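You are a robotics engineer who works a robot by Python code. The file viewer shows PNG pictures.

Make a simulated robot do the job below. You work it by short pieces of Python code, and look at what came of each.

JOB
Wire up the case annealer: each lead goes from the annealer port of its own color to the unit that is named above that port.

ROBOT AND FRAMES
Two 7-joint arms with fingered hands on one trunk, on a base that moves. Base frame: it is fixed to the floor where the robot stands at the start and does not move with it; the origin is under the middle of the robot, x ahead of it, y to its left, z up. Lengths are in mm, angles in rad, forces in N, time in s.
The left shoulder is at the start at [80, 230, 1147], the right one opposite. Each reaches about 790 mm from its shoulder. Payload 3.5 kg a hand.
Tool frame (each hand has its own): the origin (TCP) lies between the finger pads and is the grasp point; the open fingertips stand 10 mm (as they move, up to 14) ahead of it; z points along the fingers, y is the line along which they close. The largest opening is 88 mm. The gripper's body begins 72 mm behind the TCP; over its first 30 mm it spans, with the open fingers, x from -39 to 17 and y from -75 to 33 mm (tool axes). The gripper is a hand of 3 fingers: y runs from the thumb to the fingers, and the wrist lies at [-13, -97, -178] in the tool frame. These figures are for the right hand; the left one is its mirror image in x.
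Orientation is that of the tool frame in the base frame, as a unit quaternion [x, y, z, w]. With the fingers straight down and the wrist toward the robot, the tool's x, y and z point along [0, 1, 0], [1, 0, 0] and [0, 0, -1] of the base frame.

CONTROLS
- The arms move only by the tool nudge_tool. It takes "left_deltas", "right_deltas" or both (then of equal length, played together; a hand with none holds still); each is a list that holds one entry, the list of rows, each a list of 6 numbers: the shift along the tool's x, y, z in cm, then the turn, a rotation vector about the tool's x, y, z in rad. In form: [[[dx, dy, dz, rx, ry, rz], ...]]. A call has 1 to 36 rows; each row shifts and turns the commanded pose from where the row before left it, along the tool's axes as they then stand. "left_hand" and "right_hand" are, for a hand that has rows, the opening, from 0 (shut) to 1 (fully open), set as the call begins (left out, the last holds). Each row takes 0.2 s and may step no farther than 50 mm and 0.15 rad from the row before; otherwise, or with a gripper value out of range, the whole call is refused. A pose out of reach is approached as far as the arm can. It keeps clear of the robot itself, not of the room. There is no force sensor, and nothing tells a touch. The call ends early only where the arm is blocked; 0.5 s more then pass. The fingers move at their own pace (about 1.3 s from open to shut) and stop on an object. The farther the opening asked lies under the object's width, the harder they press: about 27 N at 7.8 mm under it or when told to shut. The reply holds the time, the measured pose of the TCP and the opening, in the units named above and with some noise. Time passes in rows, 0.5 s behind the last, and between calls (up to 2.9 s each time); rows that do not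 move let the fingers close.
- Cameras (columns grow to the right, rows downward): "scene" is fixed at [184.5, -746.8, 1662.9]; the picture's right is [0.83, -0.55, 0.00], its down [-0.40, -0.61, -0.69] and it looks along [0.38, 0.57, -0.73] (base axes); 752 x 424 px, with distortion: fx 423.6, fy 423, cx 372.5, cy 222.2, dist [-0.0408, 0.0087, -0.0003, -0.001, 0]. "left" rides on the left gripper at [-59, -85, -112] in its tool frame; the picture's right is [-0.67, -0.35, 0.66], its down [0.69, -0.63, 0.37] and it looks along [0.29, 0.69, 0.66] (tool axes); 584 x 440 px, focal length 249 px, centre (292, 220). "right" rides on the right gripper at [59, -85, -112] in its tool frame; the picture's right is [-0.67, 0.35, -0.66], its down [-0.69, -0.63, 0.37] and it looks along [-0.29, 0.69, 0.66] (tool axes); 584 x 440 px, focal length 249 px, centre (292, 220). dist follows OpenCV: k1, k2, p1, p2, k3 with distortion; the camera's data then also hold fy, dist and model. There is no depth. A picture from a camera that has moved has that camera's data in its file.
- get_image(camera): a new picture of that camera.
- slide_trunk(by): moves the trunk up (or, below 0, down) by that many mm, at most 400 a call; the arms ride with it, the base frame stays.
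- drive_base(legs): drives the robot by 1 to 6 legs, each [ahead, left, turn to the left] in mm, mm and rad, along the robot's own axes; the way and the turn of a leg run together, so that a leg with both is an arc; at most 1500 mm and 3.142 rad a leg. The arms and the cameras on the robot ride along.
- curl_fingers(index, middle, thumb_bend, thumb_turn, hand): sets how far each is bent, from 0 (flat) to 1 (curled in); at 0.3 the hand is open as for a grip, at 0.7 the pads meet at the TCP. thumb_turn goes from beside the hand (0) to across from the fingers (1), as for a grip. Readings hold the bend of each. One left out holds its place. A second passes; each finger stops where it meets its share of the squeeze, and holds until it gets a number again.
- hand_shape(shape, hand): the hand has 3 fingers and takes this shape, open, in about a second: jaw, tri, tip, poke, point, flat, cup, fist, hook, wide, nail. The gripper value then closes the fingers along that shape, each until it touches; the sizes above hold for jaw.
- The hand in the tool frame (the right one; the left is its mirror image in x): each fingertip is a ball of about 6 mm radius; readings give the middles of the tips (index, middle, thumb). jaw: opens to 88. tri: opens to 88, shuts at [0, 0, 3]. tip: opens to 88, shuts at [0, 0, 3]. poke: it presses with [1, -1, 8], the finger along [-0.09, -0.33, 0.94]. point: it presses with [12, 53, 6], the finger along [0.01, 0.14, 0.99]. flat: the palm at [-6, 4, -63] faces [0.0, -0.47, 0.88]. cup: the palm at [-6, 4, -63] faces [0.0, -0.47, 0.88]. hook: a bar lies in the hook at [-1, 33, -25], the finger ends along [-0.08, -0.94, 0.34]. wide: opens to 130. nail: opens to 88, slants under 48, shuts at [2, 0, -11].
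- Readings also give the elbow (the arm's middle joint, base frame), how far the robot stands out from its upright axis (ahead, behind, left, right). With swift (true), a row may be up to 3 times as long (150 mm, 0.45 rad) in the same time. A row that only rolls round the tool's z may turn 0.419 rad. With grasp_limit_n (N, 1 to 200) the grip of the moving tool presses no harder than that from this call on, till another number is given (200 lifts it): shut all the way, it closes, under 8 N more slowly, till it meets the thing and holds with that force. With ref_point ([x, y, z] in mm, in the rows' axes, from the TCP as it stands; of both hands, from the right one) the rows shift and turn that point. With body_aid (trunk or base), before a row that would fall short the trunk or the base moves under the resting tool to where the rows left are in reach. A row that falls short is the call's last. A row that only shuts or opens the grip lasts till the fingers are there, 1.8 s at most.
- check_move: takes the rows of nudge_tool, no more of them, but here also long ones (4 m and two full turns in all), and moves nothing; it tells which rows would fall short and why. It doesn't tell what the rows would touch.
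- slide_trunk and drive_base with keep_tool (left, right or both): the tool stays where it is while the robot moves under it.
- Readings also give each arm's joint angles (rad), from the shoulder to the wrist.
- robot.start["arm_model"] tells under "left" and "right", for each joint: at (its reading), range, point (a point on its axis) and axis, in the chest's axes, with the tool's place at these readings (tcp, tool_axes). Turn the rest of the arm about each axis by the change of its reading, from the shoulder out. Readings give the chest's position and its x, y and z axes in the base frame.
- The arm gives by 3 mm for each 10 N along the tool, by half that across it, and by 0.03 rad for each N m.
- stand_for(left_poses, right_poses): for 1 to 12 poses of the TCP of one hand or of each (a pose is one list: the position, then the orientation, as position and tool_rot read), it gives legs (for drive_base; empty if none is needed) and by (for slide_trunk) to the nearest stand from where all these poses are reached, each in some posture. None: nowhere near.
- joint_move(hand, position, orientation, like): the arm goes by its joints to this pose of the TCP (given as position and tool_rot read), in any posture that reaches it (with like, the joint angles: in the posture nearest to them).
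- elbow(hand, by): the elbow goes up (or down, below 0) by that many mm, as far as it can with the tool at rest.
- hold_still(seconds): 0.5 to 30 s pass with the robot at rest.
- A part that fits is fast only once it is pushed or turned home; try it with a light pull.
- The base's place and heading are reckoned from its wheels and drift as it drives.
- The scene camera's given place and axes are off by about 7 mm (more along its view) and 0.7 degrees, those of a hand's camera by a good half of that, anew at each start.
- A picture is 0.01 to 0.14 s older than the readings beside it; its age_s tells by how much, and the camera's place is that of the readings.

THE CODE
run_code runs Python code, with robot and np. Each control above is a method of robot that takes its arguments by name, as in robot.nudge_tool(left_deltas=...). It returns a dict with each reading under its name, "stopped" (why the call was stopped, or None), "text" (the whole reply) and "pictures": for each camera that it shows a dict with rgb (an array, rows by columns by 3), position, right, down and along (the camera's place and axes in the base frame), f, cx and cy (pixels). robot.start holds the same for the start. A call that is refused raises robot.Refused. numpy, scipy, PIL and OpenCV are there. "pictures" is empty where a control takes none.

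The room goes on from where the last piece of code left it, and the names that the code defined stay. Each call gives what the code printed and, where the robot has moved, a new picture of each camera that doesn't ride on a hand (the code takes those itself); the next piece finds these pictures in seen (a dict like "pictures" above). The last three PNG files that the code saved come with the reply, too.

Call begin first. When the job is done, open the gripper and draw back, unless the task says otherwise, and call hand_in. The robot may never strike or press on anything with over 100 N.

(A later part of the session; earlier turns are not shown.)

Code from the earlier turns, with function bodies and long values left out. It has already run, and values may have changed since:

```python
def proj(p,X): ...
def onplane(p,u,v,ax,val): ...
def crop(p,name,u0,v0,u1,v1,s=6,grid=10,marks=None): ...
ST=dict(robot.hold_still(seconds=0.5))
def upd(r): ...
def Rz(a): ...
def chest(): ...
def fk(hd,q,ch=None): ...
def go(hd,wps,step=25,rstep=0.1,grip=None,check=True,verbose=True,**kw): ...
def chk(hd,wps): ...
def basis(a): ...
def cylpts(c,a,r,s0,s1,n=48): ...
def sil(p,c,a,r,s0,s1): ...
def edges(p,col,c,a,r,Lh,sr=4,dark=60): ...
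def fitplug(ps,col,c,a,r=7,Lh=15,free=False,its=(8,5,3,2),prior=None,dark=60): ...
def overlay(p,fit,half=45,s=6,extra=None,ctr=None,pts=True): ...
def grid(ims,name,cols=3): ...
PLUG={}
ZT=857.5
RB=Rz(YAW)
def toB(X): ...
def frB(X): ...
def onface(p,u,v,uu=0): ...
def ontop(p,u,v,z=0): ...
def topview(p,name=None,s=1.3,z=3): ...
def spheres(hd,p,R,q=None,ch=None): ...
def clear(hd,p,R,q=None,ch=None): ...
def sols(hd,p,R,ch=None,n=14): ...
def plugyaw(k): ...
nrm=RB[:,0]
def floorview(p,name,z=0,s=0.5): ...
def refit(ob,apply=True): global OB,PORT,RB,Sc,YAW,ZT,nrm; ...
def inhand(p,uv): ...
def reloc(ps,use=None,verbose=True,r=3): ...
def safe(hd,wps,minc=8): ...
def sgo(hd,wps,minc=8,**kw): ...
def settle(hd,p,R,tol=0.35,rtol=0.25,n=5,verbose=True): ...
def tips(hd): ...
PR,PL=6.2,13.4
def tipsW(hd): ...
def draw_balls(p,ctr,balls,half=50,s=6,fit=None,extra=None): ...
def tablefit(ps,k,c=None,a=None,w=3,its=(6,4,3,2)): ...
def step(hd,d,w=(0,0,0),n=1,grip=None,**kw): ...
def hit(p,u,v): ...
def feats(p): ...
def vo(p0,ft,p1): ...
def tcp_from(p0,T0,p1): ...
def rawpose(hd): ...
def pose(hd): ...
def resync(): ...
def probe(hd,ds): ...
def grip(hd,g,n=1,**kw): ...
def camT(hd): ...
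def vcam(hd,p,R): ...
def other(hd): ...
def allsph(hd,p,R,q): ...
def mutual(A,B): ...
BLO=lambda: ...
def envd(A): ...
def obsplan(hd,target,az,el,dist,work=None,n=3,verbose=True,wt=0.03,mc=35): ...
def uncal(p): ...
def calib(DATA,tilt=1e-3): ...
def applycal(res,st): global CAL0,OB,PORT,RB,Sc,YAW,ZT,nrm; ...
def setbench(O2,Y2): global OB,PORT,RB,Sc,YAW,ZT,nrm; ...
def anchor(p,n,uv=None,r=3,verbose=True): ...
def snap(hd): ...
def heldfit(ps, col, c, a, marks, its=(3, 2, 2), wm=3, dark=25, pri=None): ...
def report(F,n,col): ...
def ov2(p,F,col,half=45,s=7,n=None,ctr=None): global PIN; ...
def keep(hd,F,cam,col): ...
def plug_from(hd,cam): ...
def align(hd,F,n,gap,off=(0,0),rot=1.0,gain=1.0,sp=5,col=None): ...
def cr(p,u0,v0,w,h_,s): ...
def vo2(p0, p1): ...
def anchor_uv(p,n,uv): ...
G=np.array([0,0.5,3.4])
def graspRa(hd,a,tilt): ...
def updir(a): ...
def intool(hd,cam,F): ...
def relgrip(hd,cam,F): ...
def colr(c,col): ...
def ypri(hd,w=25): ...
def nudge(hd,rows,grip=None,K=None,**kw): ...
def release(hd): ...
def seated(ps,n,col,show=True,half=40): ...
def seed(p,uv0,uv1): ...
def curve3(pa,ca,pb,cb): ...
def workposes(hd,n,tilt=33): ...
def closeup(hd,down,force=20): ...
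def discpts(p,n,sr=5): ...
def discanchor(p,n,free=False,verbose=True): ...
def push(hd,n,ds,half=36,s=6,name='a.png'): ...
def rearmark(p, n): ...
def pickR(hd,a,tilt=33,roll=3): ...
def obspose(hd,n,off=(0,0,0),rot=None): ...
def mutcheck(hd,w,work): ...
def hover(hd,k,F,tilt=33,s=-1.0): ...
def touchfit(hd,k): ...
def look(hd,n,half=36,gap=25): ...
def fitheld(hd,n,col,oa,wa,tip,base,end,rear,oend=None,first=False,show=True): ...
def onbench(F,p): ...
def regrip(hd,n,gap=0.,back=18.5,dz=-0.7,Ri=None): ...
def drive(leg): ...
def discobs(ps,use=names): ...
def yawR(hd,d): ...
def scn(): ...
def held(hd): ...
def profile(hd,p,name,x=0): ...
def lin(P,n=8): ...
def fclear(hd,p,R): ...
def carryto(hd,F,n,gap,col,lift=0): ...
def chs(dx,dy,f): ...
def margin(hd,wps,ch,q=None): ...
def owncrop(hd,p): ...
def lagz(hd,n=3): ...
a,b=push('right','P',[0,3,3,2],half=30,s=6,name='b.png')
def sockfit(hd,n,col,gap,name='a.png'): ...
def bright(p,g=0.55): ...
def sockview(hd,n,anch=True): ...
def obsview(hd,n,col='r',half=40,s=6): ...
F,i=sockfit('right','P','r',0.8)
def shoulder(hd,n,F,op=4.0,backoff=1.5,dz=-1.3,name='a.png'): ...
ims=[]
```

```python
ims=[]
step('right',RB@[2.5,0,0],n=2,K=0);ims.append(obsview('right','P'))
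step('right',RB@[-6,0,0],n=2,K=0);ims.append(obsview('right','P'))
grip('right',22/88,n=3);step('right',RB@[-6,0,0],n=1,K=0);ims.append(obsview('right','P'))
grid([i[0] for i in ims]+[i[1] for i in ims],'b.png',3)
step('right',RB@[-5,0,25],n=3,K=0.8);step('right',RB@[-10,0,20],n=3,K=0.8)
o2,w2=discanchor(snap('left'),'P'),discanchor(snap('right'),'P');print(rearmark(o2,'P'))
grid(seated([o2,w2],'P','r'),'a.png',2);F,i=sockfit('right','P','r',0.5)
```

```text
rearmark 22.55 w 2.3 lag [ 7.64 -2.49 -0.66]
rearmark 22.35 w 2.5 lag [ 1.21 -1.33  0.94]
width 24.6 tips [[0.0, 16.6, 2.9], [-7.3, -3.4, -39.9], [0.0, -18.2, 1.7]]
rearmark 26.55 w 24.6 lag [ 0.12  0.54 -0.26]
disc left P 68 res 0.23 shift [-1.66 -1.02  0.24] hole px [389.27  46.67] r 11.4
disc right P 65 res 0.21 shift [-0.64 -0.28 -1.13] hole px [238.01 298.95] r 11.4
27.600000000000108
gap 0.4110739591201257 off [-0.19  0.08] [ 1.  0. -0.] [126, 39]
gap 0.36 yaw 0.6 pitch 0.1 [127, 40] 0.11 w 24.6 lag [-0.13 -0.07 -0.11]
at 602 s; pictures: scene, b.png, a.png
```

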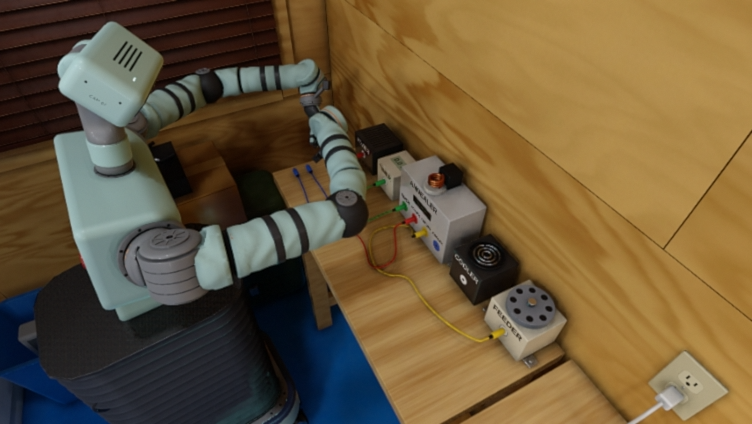

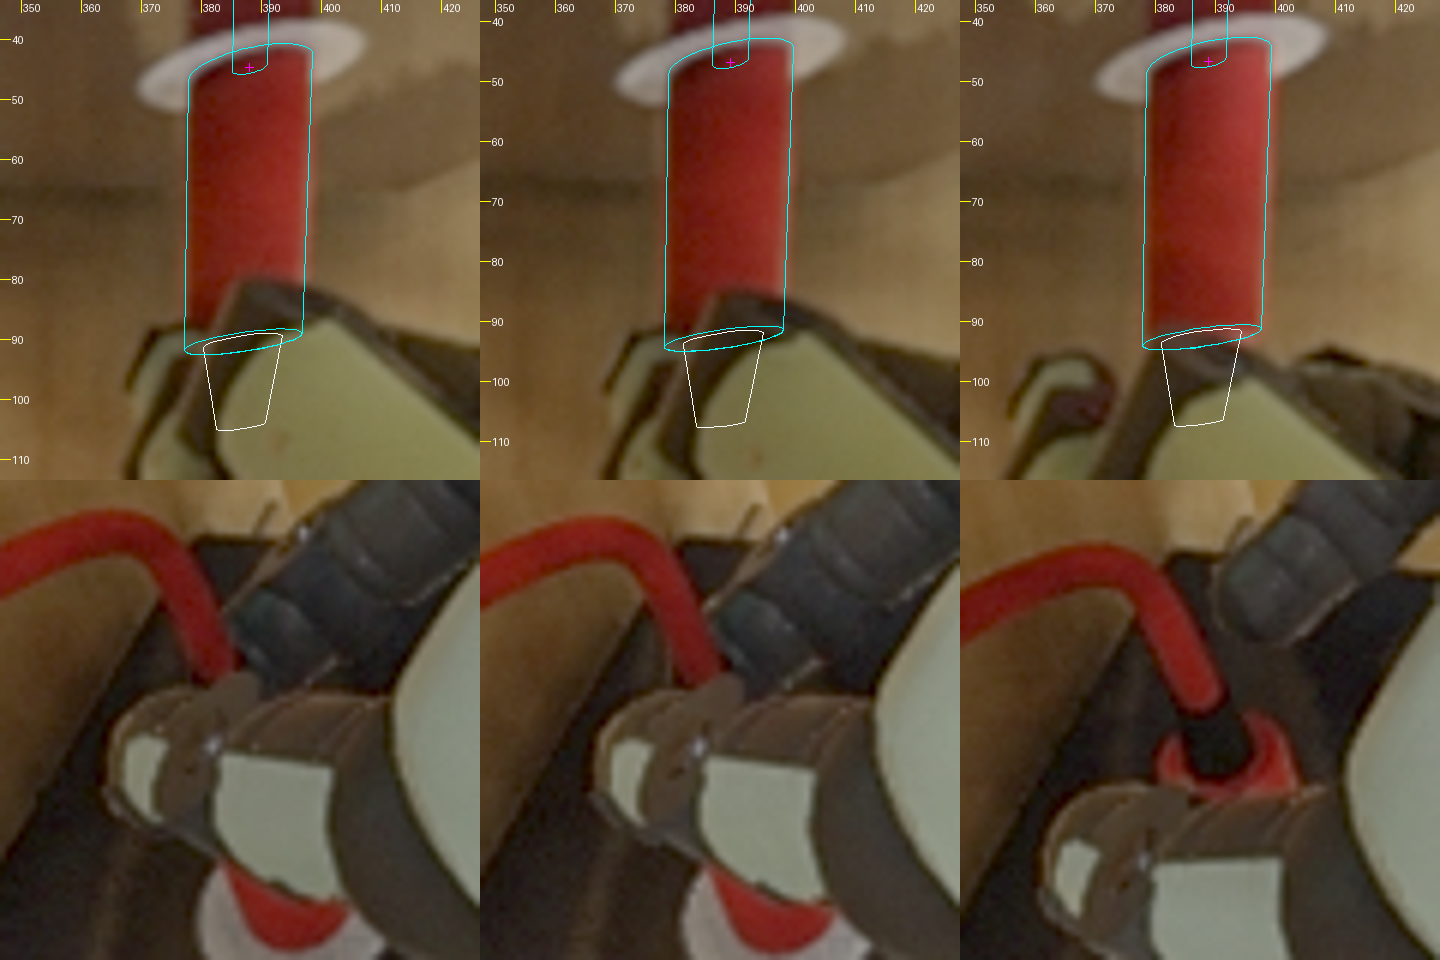

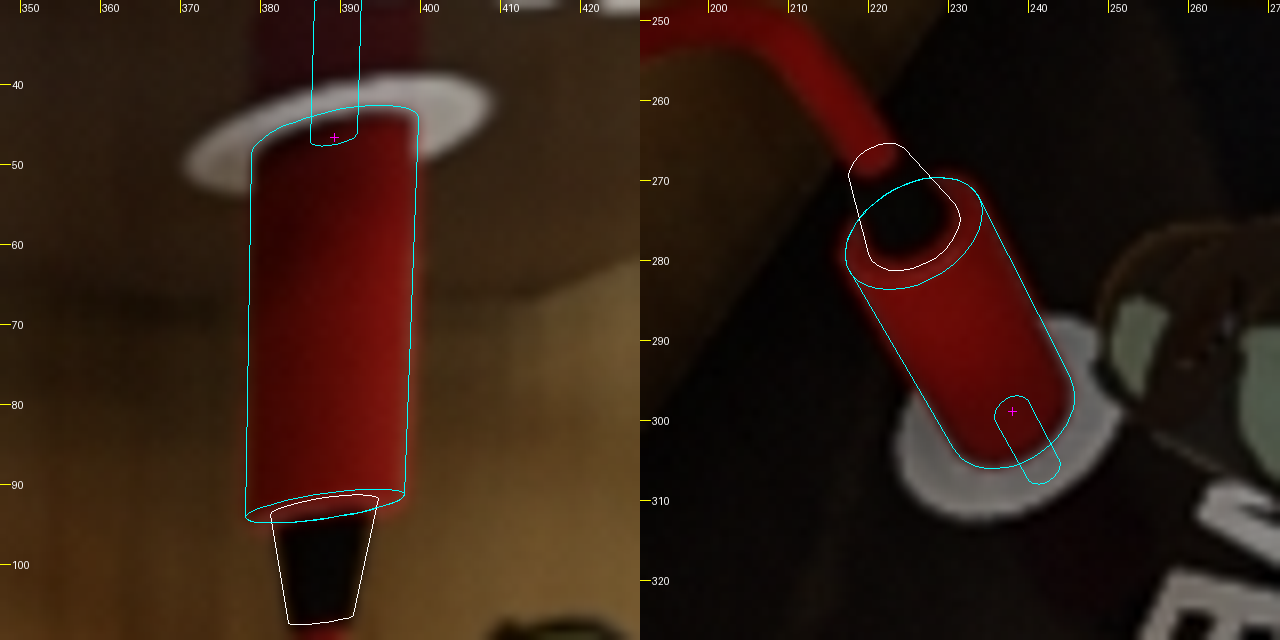

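```python
print({k:(toB(PLUG[k]['c']).round(),(PLUG[k]['a']@RB).round(2)) for k in('b1','b2')})
c_now,C_now=chest()
def chs(dx,dy):return c_now+[dx,dy,0],C_now
def pk(hd,k):
    Rg=pickR(hd,PLUG[k]['a']);return [(PLUG[k]['c']-Rg@G+[0,0,40],Rg),(PLUG[k]['c']-Rg@G,Rg)]
f=lambda o:[tuple(map(float,x)) for x in o]
for dy in(0,-60,-120):
    ch=chs(0,dy);print('dy',dy)
    for k in('b2','b1'):
        o,q=margin('right',[(frB([-130,250,80]),yawR('right',45))]+pk('right',k),ch);print('  right pick',k,f(o),q,clear('right',*pk('right',k)[1],q,ch))
    for n in('b','C'):
        o,q=margin('right',[(frB([-130,100,80]),yawR('right',0))]+workposes('right',n)[::-1],ch);print('  right ins',n,f(o),q)
        w=obspose('left',n,(0,8,10));o,q=margin('left',[obspose('left','r',(0,8,10)),w],ch);print('  left obs',n,f(o),q,clear('left',*w,q,ch),toB(fk('left',q,ch)[2][3]).round())
```

```text
{'b1': (array([-195.,  370.,    5.]), array([ 0.02,  1.  , -0.04])), 'b2': (array([-154.,  370.,    4.]), array([0.02, 1.  , 0.02]))}
dy 0
  right pick b2 [(0.0, 5.0, 0.76), (0.0, 5.0, 0.29), (2.7, 4.0, 0.16)] [ 1.65 -0.12 -0.86  0.19  2.59 -2.03 -1.92] (np.float64(21.5), 'idx', 'table')
  right pick b1 [(0.0, 5.0, 0.76), (0.0, 5.0, 0.28), (0.0, 5.0, 0.33)] [ 1.48  0.08 -0.97  0.81  2.53 -1.81 -1.71] (np.float64(22.7), 'idx', 'table')
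  right ins b [(0.0, 4.0, 0.3), (0.0, 4.0, 0.69), (0.0, 5.0, 0.84)] [ 0.91  1.32 -0.72  1.66  2.02 -0.89 -1.06]
  left obs b [(0.0, 5.0, 0.47), (0.0, 5.0, 0.49)] [ 1.65  0.1  -1.14  0.75  2.38 -1.48  1.88] (np.float64(34.7), 'w2', 'A') [-281.  337.  215.]
  right ins C [(0.0, 4.0, 0.3), (0.0, 5.0, 0.65), (0.0, 5.0, 0.67)] [ 0.62  1.25 -0.26  1.45  2.2  -1.25 -1.28]
  left obs C [(0.0, 5.0, 0.47), (24.6, 5.0, 0.04)] [ 1.87 -0.29 -1.52  0.2   2.82 -1.35  1.68] (np.float64(20.7), 'wrist', 'coil') [-331.  218.  233.]
dy -60
  right pick b2 [(0.0, 5.0, 0.85), (21.1, 5.0, 0.02), (25.0, 5.0, 0.04)] [ 1.71 -0.18 -1.19  0.2   2.82 -1.79 -2.01] (np.float64(21.5), 'idx', 'table')
  right pick b1 [(0.0, 5.0, 0.85), (0.3, 5.0, 0.14), (4.3, 5.0, 0.16)] [ 1.7  -0.23 -1.05  0.2   2.71 -1.85 -1.93] (np.float64(22.7), 'idx', 'table')
  right ins b [(0.0, 4.0, 0.34), (0.0, 4.0, 0.6), (0.0, 4.0, 0.76)] [ 1.06  1.27 -0.89  1.75  1.82 -0.81 -0.83]
  left obs b [(0.0, 5.0, 0.44), (0.0, 5.0, 0.5)] [ 1.57  0.32 -1.15  1.05  2.36 -1.47  1.94] (np.float64(34.7), 'w2', 'A') [-270.  349.  207.]
  right ins C [(0.0, 4.0, 0.34), (0.0, 4.0, 0.75), (0.0, 5.0, 0.83)] [ 0.66  1.22 -0.32  1.61  2.04 -1.16 -1.1 ]
  left obs C [(0.0, 5.0, 0.44), (0.0, 2.0, 0.28)] [ 1.74 -0.12 -1.12  0.44  2.41 -1.5   1.8 ] (np.float64(20.7), 'wrist', 'coil') [-295.  210.  225.]
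dy -120
  right pick b2 [(0.0, 2.0, 0.76), (46.4, 5.0, 0.02), (50.3, 5.0, 0.02)] [ 1.75 -0.26 -1.29  0.2   2.84 -1.59 -2.06] (np.float64(21.5), 'idx', 'table')
  right pick b1 [(0.0, 2.0, 0.76), (27.0, 5.0, 0.03), (31.0, 5.0, 0.06)] [ 1.75 -0.3  -1.23  0.2   2.81 -1.63 -2.  ] (np.float64(22.7), 'idx', 'table')
  right ins b [(0.0, 4.0, 0.43), (0.0, 4.0, 0.55), (0.0, 4.0, 0.71)] [ 1.2   1.18 -1.03  1.8   1.62 -0.78 -0.57]
  left obs b [(0.0, 5.0, 0.4), (0.0, 5.0, 0.48)] [ 1.5   0.5  -1.13  1.24  2.38 -1.49  1.95] (np.float64(34.7), 'w2', 'A') [-272.  347.  203.]
  right ins C [(0.0, 4.0, 0.43), (0.0, 4.0, 0.62), (0.0, 4.0, 0.78)] [ 0.8   1.26 -0.55  1.73  1.91 -0.98 -0.94]
  left obs C [(0.0, 5.0, 0.4), (0.0, 5.0, 0.53)] [ 1.61  0.18 -1.15  0.93  2.33 -1.44  1.95] (np.float64(20.7), 'wrist', 'coil') [-264.  244.  209.]
at 602 s; pictures: none, as the robot has not moved
```

```python
p,R=pose('left')
sgo('left',[(p+RB@[-20,20,50],R),(p+RB@[-60,110,90],R)],step=20)
a=snap('left')
for k in('b1','b2'):
    F=tablefit([a],k);print(k,toB(F['c']),F['a']@RB,F['n'],F['res'])
grid([a['rgb']],'a.png',1)
for yaw,tilt in((89,33),(89,40),(78,36)):
    Rg=pickR('right',Rz(yaw)@nrm,tilt);tp=PLUG['b2']['c']-Rg@G
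    wps=[(frB([-130,280,90]),yawR('right',40)),(tp+[0,0,40],Rg),(tp,Rg)]
    print(yaw,tilt,chk('right',wps)['text'].split('\n')[0][:250],margin('right',wps,chest()),mutcheck('left',pose('left'),wps[1:]),clear('right',tp,Rg))
```

```text
NOT SAFE left (np.float64(55.0), 'elbow', 'lwall') left hand would fall short: row 4, 5 (row 4: joint 5 at its end (1 is at the shoulder); short by 16.0 mm and 0.0 rad; another posture of the arm reaches the last pose; with body_aid the robot looks for a place from which the rows are in reach)
Traceback (most recent call last):
  File "code173", line 2, in <module>
    sgo('left',[(p+RB@[-20,20,50],R),(p+RB@[-60,110,90],R)],step=20)
    ~~~^^^^^^^^^^^^^^^^^^^^^^^^^^^^^^^^^^^^^^^^^^^^^^^^^^^^^^^^^^^^^
  File "code17", line 24, in sgo
    if not safe(hd,wps,minc):raise RuntimeError('unsafe')
                             ^^^^^^^^^^^^^^^^^^^^^^^^^^^^
RuntimeError: unsafe
at 602 s; pictures: scene
```

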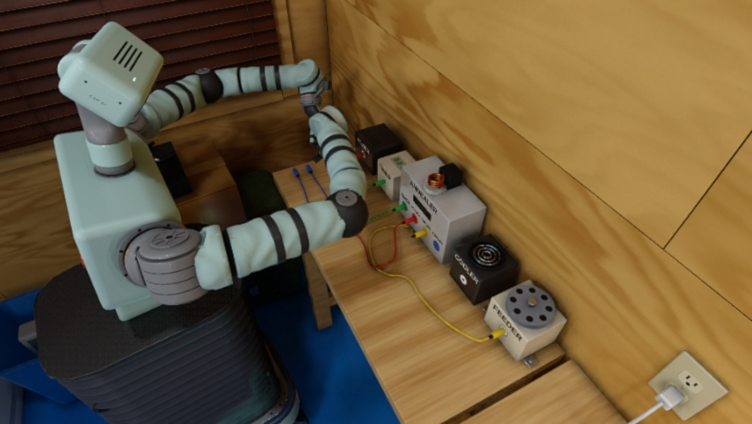

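```python
p,R=pose('left')
for dv,du,rot in((80,-30,25),(100,-40,35),(60,-20,20)):
    wps=[(p+RB@[-10,10,50],Rz(rot/2)@R),(p+RB@[du,dv,90],Rz(rot)@R)]
    print(dv,du,rot,safe('left',wps),margin('left',wps,chest()))
    Lw=wps[-1]
    for yaw,tilt in((89,33),):
        Rg=pickR('right',Rz(yaw)@nrm,tilt);tp=PLUG['b2']['c']-Rg@G
        print('   mutual',mutcheck('left',Lw,[(tp+[0,0,40],Rg),(tp,Rg)]))
```

```text
80 -30 25 True ([(np.float64(0.0), 5, np.float64(0.17)), (np.float64(0.0), 5, np.float64(0.1))], array([ 1.27,  1.4 , -0.94,  1.47,  2.76, -1.69,  1.89]))
   mutual [np.float64(116.0), np.float64(124.0)]
100 -40 35 True ([(np.float64(0.0), 5, np.float64(0.22)), (np.float64(0.0), 5, np.float64(0.16))], array([ 1.16,  1.52, -0.87,  1.59,  2.7 , -1.53,  1.95]))
   mutual [np.float64(134.0), np.float64(146.0)]
60 -20 20 True ([(np.float64(0.0), 5, np.float64(0.14)), (np.float64(0.0), 5, np.float64(0.09))], array([ 1.33,  1.31, -0.96,  1.41,  2.77, -1.76,  1.88]))
   mutual [np.float64(94.0), np.float64(103.0)]
at 602 s; pictures: scene
```

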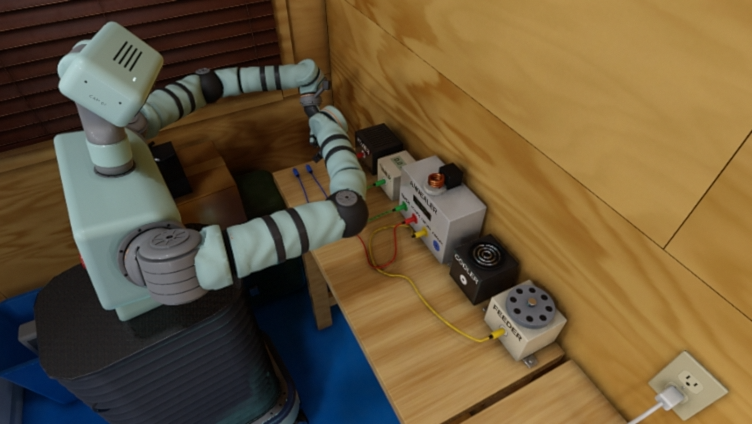

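```python
p,R=pose('left')
sgo('left',[(p+RB@[-10,10,50],Rz(10)@R),(p+RB@[-20,60,90],Rz(20)@R)],step=20)
a=snap('left')
grid([a['rgb']],'a.png',1)
for yaw,tilt in((89,33),(89,40),(78,36)):
    Rg=pickR('right',Rz(yaw)@nrm,tilt);tp=PLUG['b2']['c']-Rg@G
    wps=[(frB([-130,280,90]),yawR('right',40)),(tp+[0,0,40],Rg),(tp,Rg)]
    print(yaw,tilt,chk('right',wps)['text'].split('\n')[0][:250],f(margin('right',wps,chest())[0]),mutcheck('left',pose('left'),wps[1:]),clear('right',tp,Rg))
```

```text
left at [ 585.11  255.54 1017.43] err [-0.28  0.37 -0.11] [-0.13  0.16  0.04] q [1.325, 1.323, -0.951, 1.424, 2.77, -1.758, 1.881]
   clear (np.float64(50.4), 'elbow', 'lwall') elbow [-425.  658.  267.]
89 33 right hand would fall short: row 13 (row 13: the arm is stretched; short by 10.0 mm and 0.0 rad; the last pose is in reach with the trunk moved by -100.0 mm; with body_aid the robot looks for a place from which the rows are in reach) [(0.0, 4.0, 0.9), (0.0, 4.0, 0.3), (3.1, 4.0, 0.16)] [np.float64(94.0), np.float64(103.0)] (np.float64(21.5), 'idx', 'table')
89 40 every row is in reach [(0.0, 4.0, 0.9), (0.0, 5.0, 0.3), (0.0, 5.0, 0.34)] [np.float64(106.0), np.float64(116.0)] (np.float64(18.1), 'idx', 'table')
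78 36 every row is in reach [(0.0, 4.0, 0.9), (0.0, 5.0, 0.48), (0.0, 2.0, 0.49)] [np.float64(102.0), np.float64(115.0)] (np.float64(20.1), 'idx', 'table')
at 605 s; pictures: scene, a.png
```

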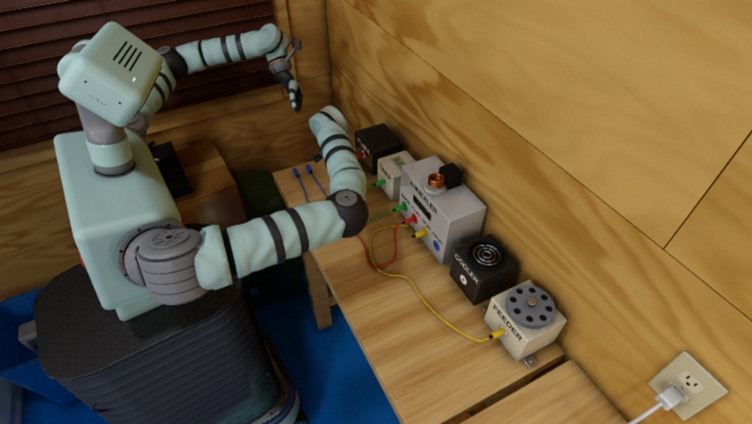

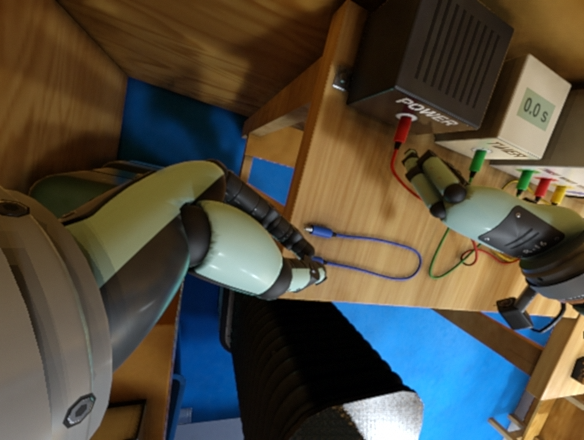

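```python
Rg=pickR('right',Rz(82)@nrm,37);tp=PLUG['b2']['c']-Rg@G
sgo('right',[(frB([-130,300,95]),yawR('right',40)),(tp+[0,0,40],Rg)],grip=24/88,step=20,rstep=.09)
r=snap('right');F=onbench(tablefit([r],'b2'),r);print(toB(F['c']),F['a']@RB,F['n'],F['res'])
grid([ov2(r,F,'b',45,8,None,F['c'])],'a.png',1);grid([snap('left')['rgb'],r['rgb']],'b.png',2)
```

```text
right at [562.32 168.93 907.78] err [ 0.47  0.34 -0.48] [-0.    0.1  -0.01] q [1.517, 0.143, -0.916, 0.815, 2.531, -1.737, -1.707]
   clear (np.float64(54.6), 'cam', 'T') elbow [-243.   29.  184.]
[-153.51  369.03    6.2 ] [ 0.04  1.   -0.  ] [53] 0.06142558297953826
at 609 s; pictures: scene, a.png, b.png
```

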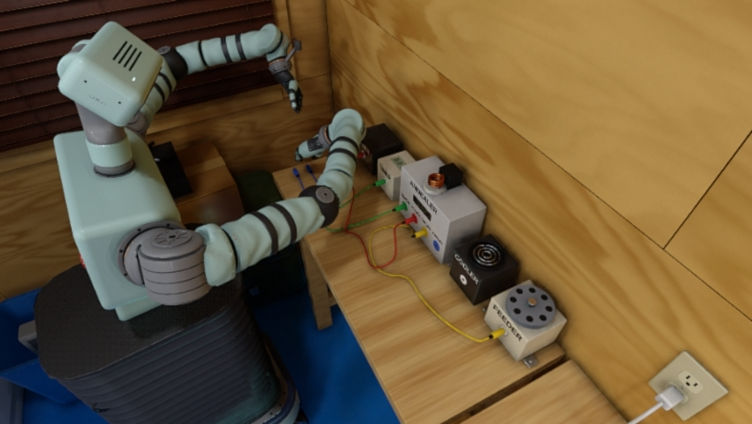

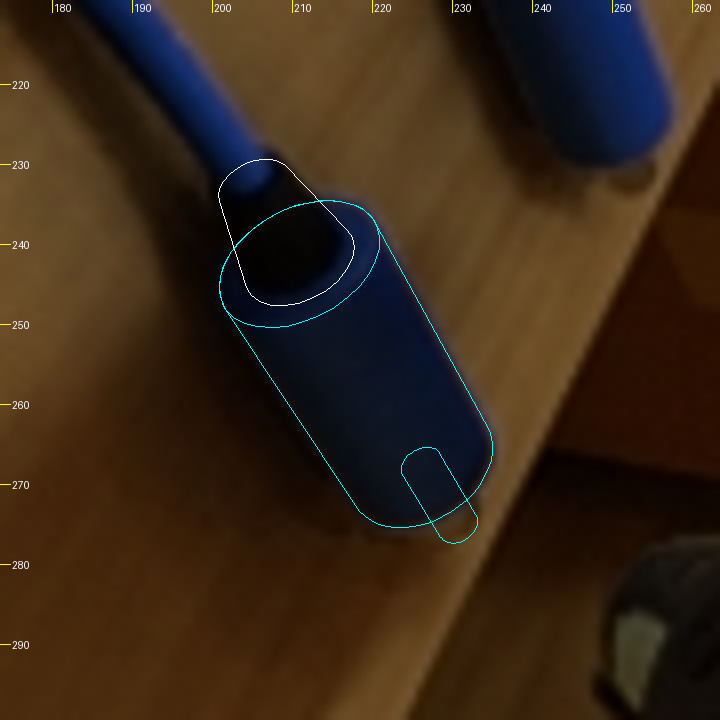

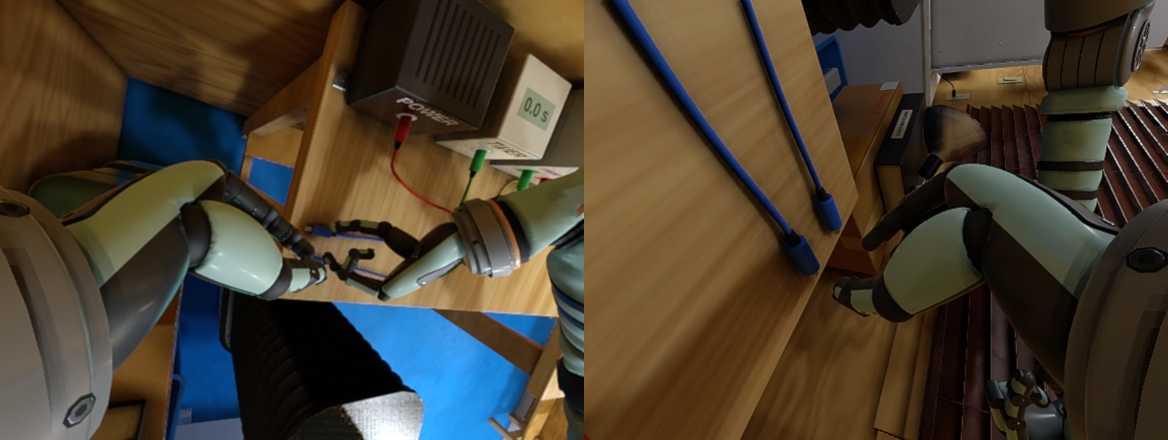

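```python
def hover2(hd,k,F,Rg,s=-3.0,h=5):
    PLUG[k].update(F);tp=F['c']-Rg@G+s*F['a']
    sgo(hd,[(tp+[0,0,20],Rg),(tp+[0,0,h],Rg)],step=7)
    r=snap(hd);F2=tablefit([r],k);print(toB(F2['c']),F2['a']@RB,F2['n'],round(F2['res'],2));relgrip(hd,r,F2)
    grid([draw_balls(bright(r,.7),F2['c'],tipsW(hd)[[0,2]],55,7,F2)],'a.png',1);return F2
Rg=pickR('right',Rz(84)@nrm,38)
F2=hover2('right','b2',F,Rg,s=-3.5);print(toB(tipsW('right')))
```

```text
right at [562.56 164.83 874.19] err [0.28 0.18 0.34] [-0.05 -0.06 -0.01] q [1.475, 0.099, -0.906, 0.721, 2.52, -1.772, -1.812]
   clear (np.float64(26.0), 'idx', 'table') elbow [-253.   38.  172.]
[-153.93  367.97    6.2 ] [ 0.05  1.   -0.  ] [27] 0.05
plug in tool [ 0.53 -0.31  7.87] [-0.78  0.06  0.62] | pinch rel plug: along -2.8 side 0.0 above 4.6 each [3.8 5.4]
[[-171.18  367.13   11.8 ]
 [-150.16  343.88   49.2 ]
 [-134.74  362.43   11.43]]
at 610 s; pictures: scene, a.png
```

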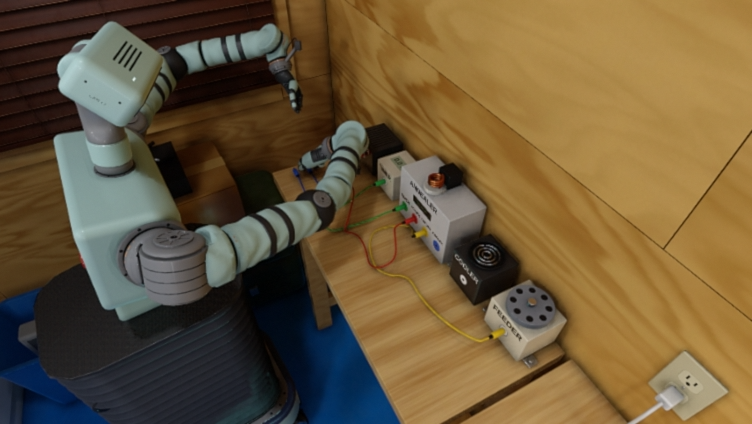

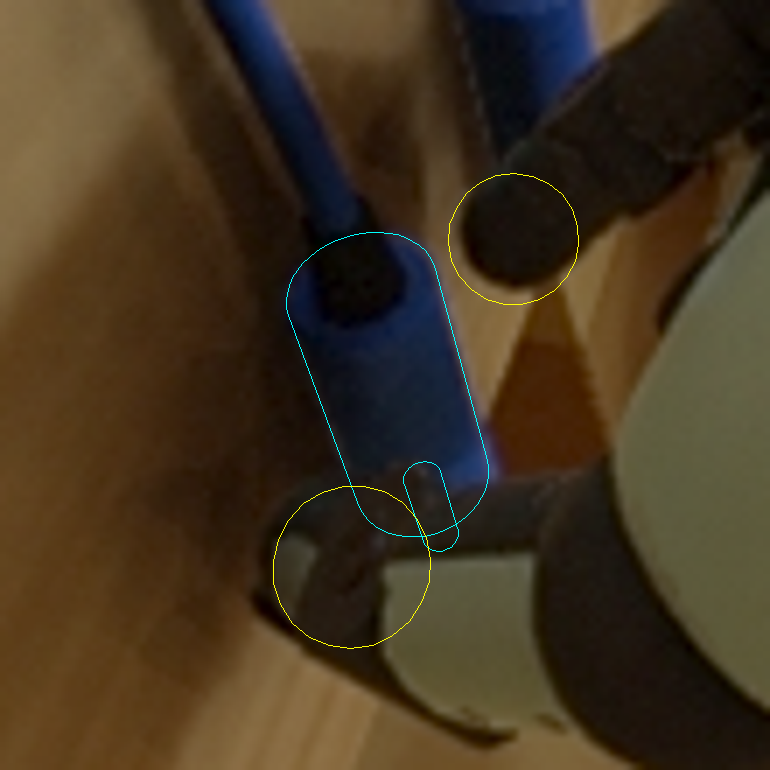

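```python
def cablepts(p,col,rows,u0,u1):
    img=p['rgb'].astype(float);sc={'b':img[...,2]-img[...,0]-5,'y':np.minimum(img[...,0],img[...,1]*1.25)-2.6*img[...,2]-30}[col];out=[]
    for v in rows:
        c=np.clip(sc[v,u0:u1],0,None)
        if c.sum()>0:out.append(toB(onplane(p,u0+(c*np.arange(len(c))).sum()/c.sum(),v,2,ZT+1.9)))
    return np.array(out)
P1=cablepts(r,'b',range(5,170,20),150,240);print(P1.round(1))
c=closeup('right',6.3,force=7)
ub=np.interp(300,P1[:,1],P1[:,0]);a_=Rz(58)@nrm;R2=pickR('right',a_,33)
tgt=frB([ub,300,10])+1.5*a_-R2@G
sgo('right',[(tgt+[0,0,12],R2),(tgt+[0,0,2],R2)],step=10,rstep=.07)
r=snap('right');l=snap('left');print(ST['right_grip_width'],toB(tipsW('right')))
q=proj(l,tgt).astype(int);crop(l,'b.png',q[0]-35,q[1]-35,q[0]+35,q[1]+35,11,5);crop(bright(r,.7),'c.png',225,210,325,330,8,5)
```

```text
[[-205.   252.1    1.9]
 [-204.1  259.     1.9]
 [-230.2  273.2    1.9]
 [-210.9  277.3    1.9]
 [-201.8  283.8    1.9]
 [-201.1  293.8    1.9]
 [-200.7  305.2    1.9]
 [-200.6  318.2    1.9]
 [-164.5  307.3    1.9]]
lag z -2.2118798405399502
width 8.6 tips [[0.4, 11.5, 2.9], [-6.5, -3.7, -40.1], [-2.3, -9.8, 2.6]]
7.2 [ 1.  11.   4.6 -1.7 -8.3  3.7]
8.4 [  0.1  11.5   2.5  -2.3 -10.    2.6]
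right at [508.94 106.51 875.92] err [-0.39  0.32 -0.42] [-0.05 -0.14 -0.19] q [1.29, 0.539, -1.058, 1.63, 2.082, -1.138, -1.232]
   clear (np.float64(30.1), 'idx', 'table') elbow [-243. -107.  149.]
7.3 [[-209.05  306.18   12.41]
 [-205.37  280.74   56.25]
 [-190.43  296.61   13.07]]
at 618 s; pictures: scene, a.png, b.png, c.png
```

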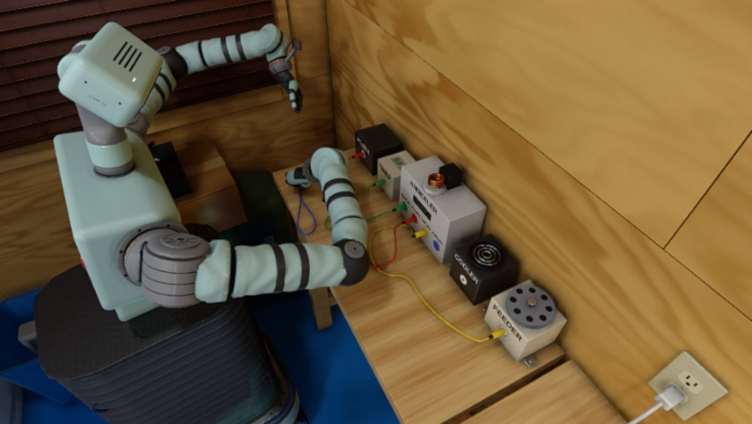

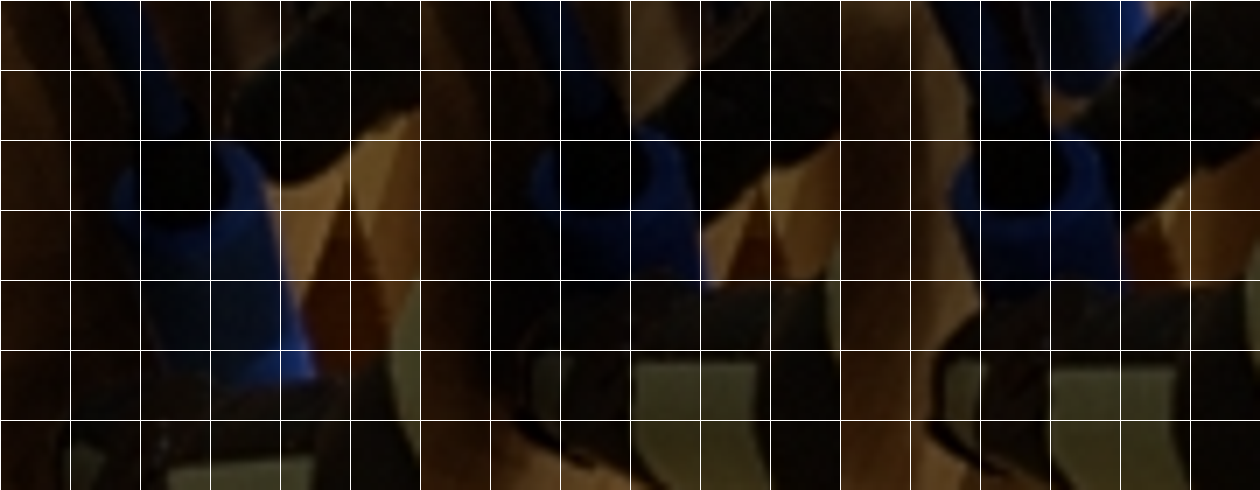

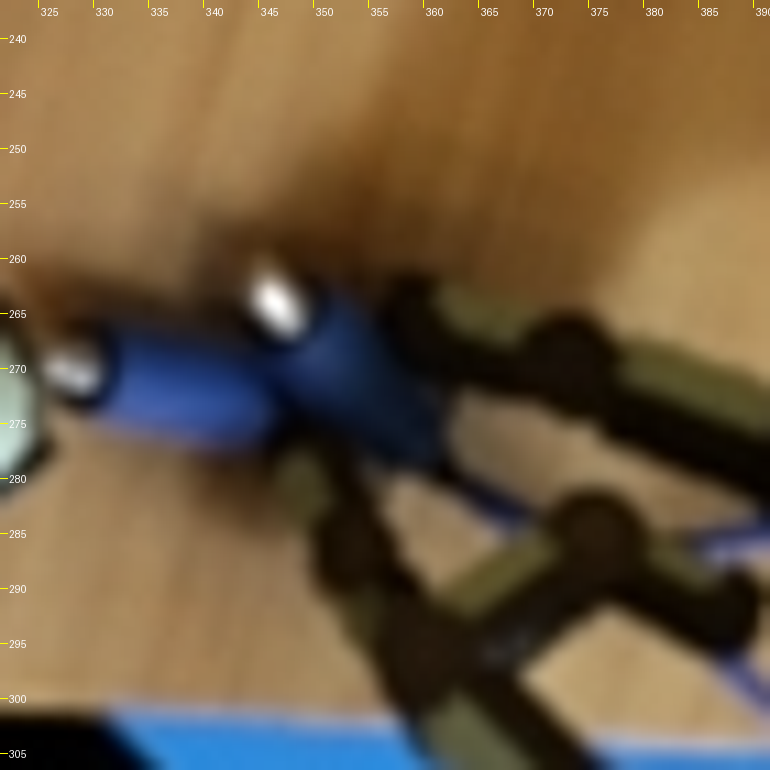

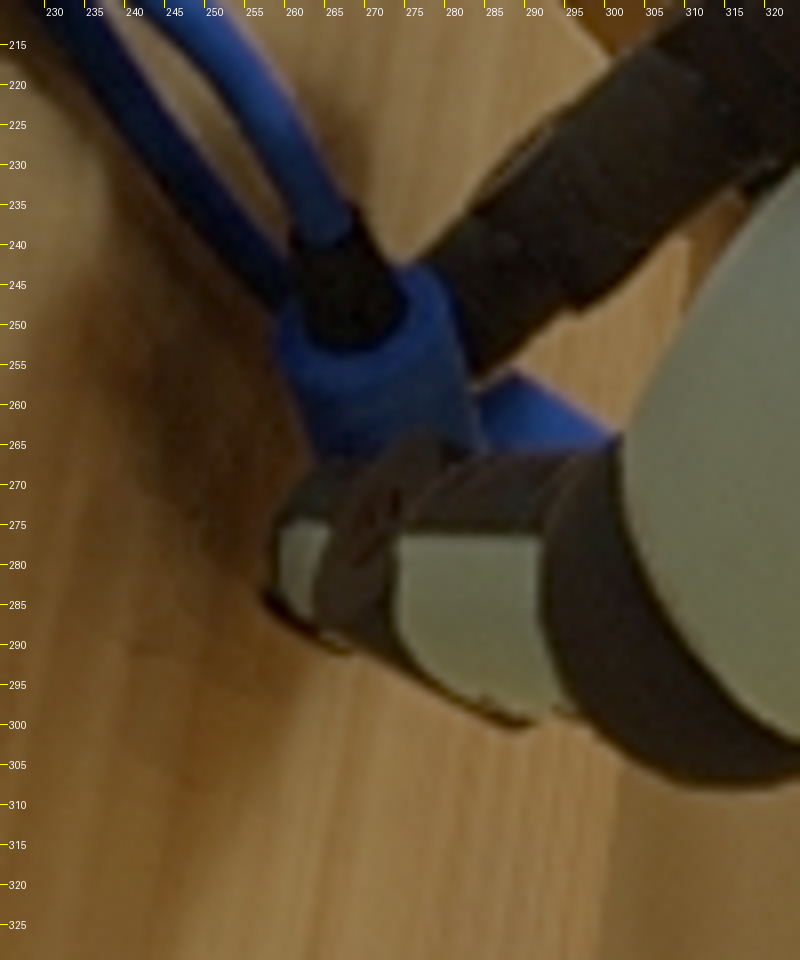

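```python
ims=[owncrop('right',bright(r,.7))]
p,R=pose('right')
sgo('right',[(p+RB@[5,0,40],R),(frB([-150,250,110]),yawR('right',35)),(frB([-130,130,130]),yawR('right',10))],step=16,rstep=.07);r=snap('right');ims.append(owncrop('right',bright(r,.7)));print(held('right'),ST['right_grip_width'])
grid(ims,'a.png',2);grid([snap('left')['rgb'],r['rgb']],'b.png',2)
```

```text
right at [558.59 -71.   991.17] err [ 0.58  1.5  -0.49] [ 0.09 -0.09  0.32] q [1.379, 1.19, -0.99, 2.142, 1.625, -0.939, -0.213]
   clear (np.float64(139.7), 'thumb', 'A') elbow [-286. -263.  258.]
True 8.5
at 622 s; pictures: scene, a.png, b.png
```

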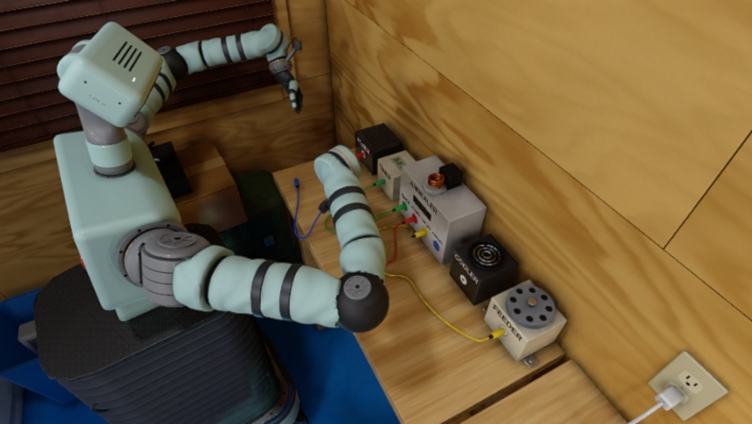

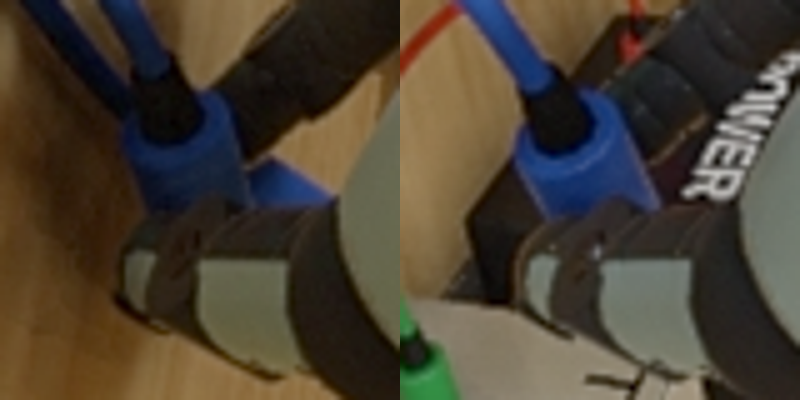

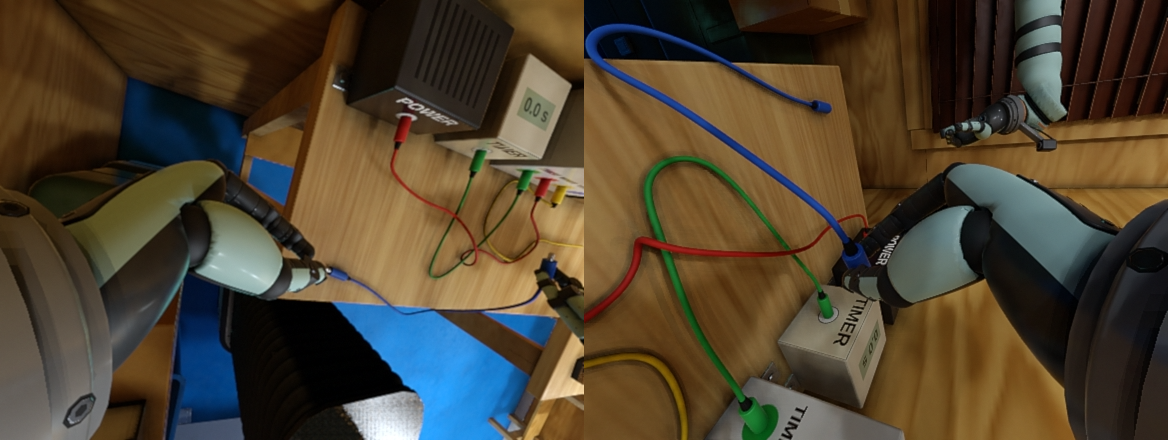

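```python
sgo('right',[(frB([-100,60,120]),yawR('right',-25)),(frB([-90,-40,105]),yawR('right',-50))],step=16,rstep=.07);r=snap('right');ims.append(owncrop('right',bright(r,.7)));print(held('right'),ST['right_grip_width'])
grid(ims,'a.png',3);grid([snap('left')['rgb'],r['rgb']],'b.png',2)
```

```text
right at [ 580.01 -241.96  965.33] err [-0.59 -0.99  0.35] [ 0.13  0.08 -0.13] q [1.271, 1.405, -1.019, 2.292, 1.175, -1.492, 1.014]
   clear (np.float64(70.1), 'mid', 'A') elbow [-334. -308.  271.]
True 8.5
at 626 s; pictures: scene, a.png, b.png
```

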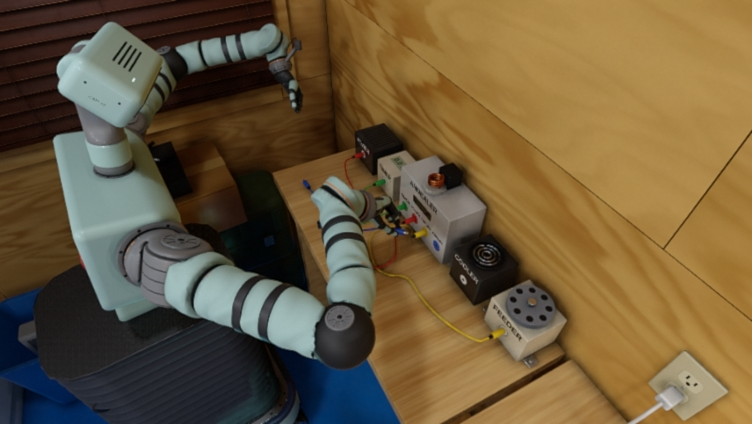

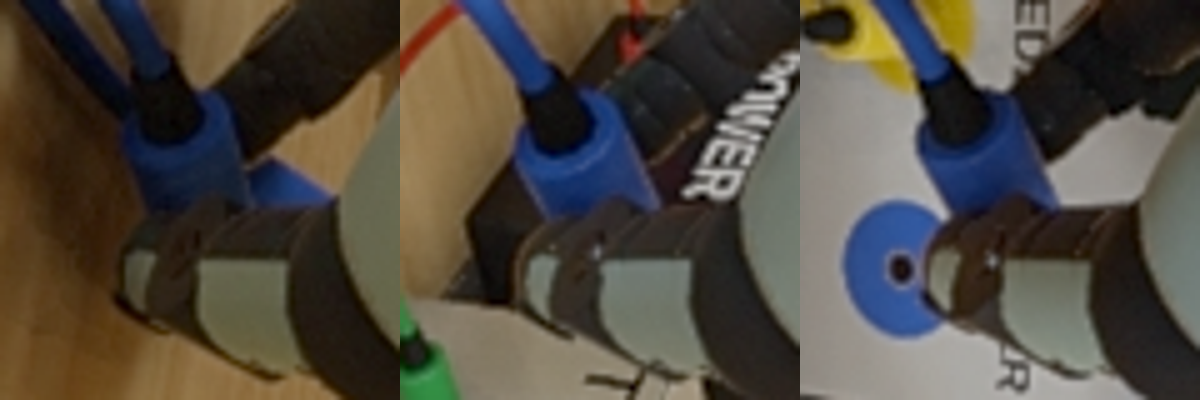

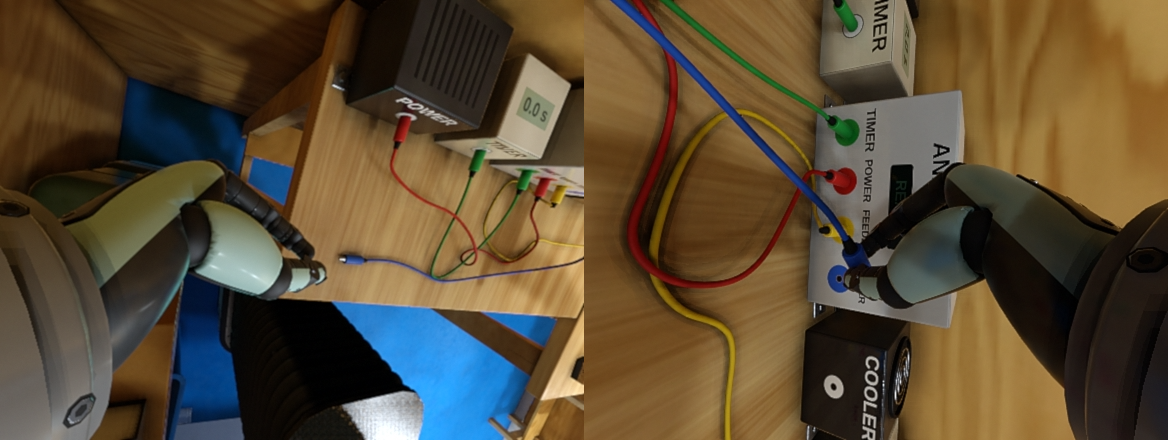

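```python
sgo('right',[(frB([-170,-70,100]),yawR('right',-70)),(frB([-215,-110,90]),yawR('right',-80)),(frB([-220,-190,80]),yawR('right',-80))],step=16,rstep=.07);r=snap('right');ims.append(owncrop('right',bright(r,.7)));print(held('right'),ST['right_grip_width'])
l=snap('left');grid(ims[-3:],'a.png',3);topview(l,'b.png');crop(l,'c.png',384,170,584,330,5,20)
```

```text
NOT SAFE right (np.float64(68.3), 'elbow', 'table') right hand would fall short: row 3, 4, 5 (row 3: joint 4 at its end (1 is at the shoulder); short by 5.0 mm and 0.017 rad; the last pose is in reach with the trunk moved by 50.0 mm; with body_aid the robot looks for a place from which the rows are in reach)
Traceback (most recent call last):
  File "code181", line 1, in <module>
    sgo('right',[(frB([-170,-70,100]),yawR('right',-70)),(frB([-215,-110,90]),yawR('right',-80)),(frB([-220,-190,80]),yawR('right',-80))],step=16,rstep=.07);r=snap('right');ims.append(owncrop('right',bright(r,.7)));print(held('right'),ST['right_grip_width'])
    ~~~^^^^^^^^^^^^^^^^^^^^^^^^^^^^^^^^^^^^^^^^^^^^^^^^^^^^^^^^^^^^^^^^^^^^^^^^^^^^^^^^^^^^^^^^^^^^^^^^^^^^^^^^^^^^^^^^^^^^^^^^^^^^^^^^^^^^^^^^^^^^^^^^^^^^^
  File "code17", line 24, in sgo
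    if not safe(hd,wps,minc):raise RuntimeError('unsafe')
                             ^^^^^^^^^^^^^^^^^^^^^^^^^^^^
RuntimeError: unsafe
at 629 s; pictures: scene
```

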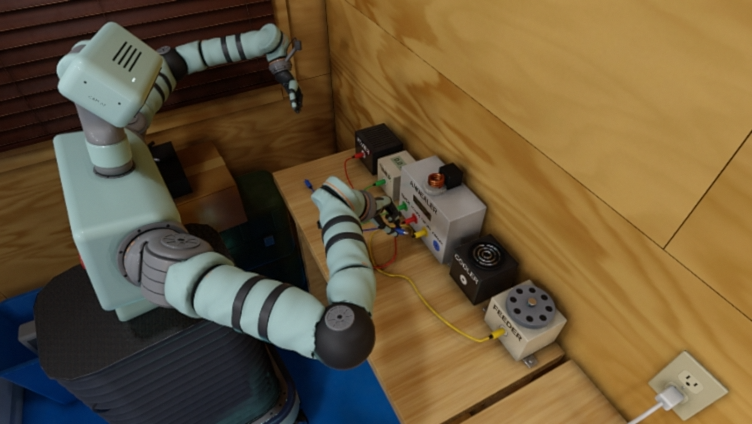

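```python
for wps in([(frB([-160,-100,80]),yawR('right',-45)),(frB([-175,-200,65]),yawR('right',-45))],[(frB([-140,-100,80]),yawR('right',-35)),(frB([-160,-200,65]),yawR('right',-35))]):
    if safe('right',wps):break
sgo('right',wps,step=16,rstep=.07);r=snap('right');ims.append(owncrop('right',bright(r,.7)));print(held('right'),ST['right_grip_width'],toB(pose('right')[0]))
l=snap('left');grid(ims[-3:],'a.png',3);topview(l,'b.png');crop(l,'c.png',384,170,584,330,5,20)
```

```text
right at [ 475.78 -391.46  926.11] err [ 0.87 -0.7  -0.43] [-0.    0.1  -0.08] q [0.565, 2.203, -0.874, 2.438, 0.337, -0.461, 1.155]
   clear (np.float64(80.2), 'idx', 'table') elbow [-497. -333.  403.]
True 7.7 [-175.94 -199.41   65.43]
at 633 s; pictures: scene, a.png, b.png, c.png
```

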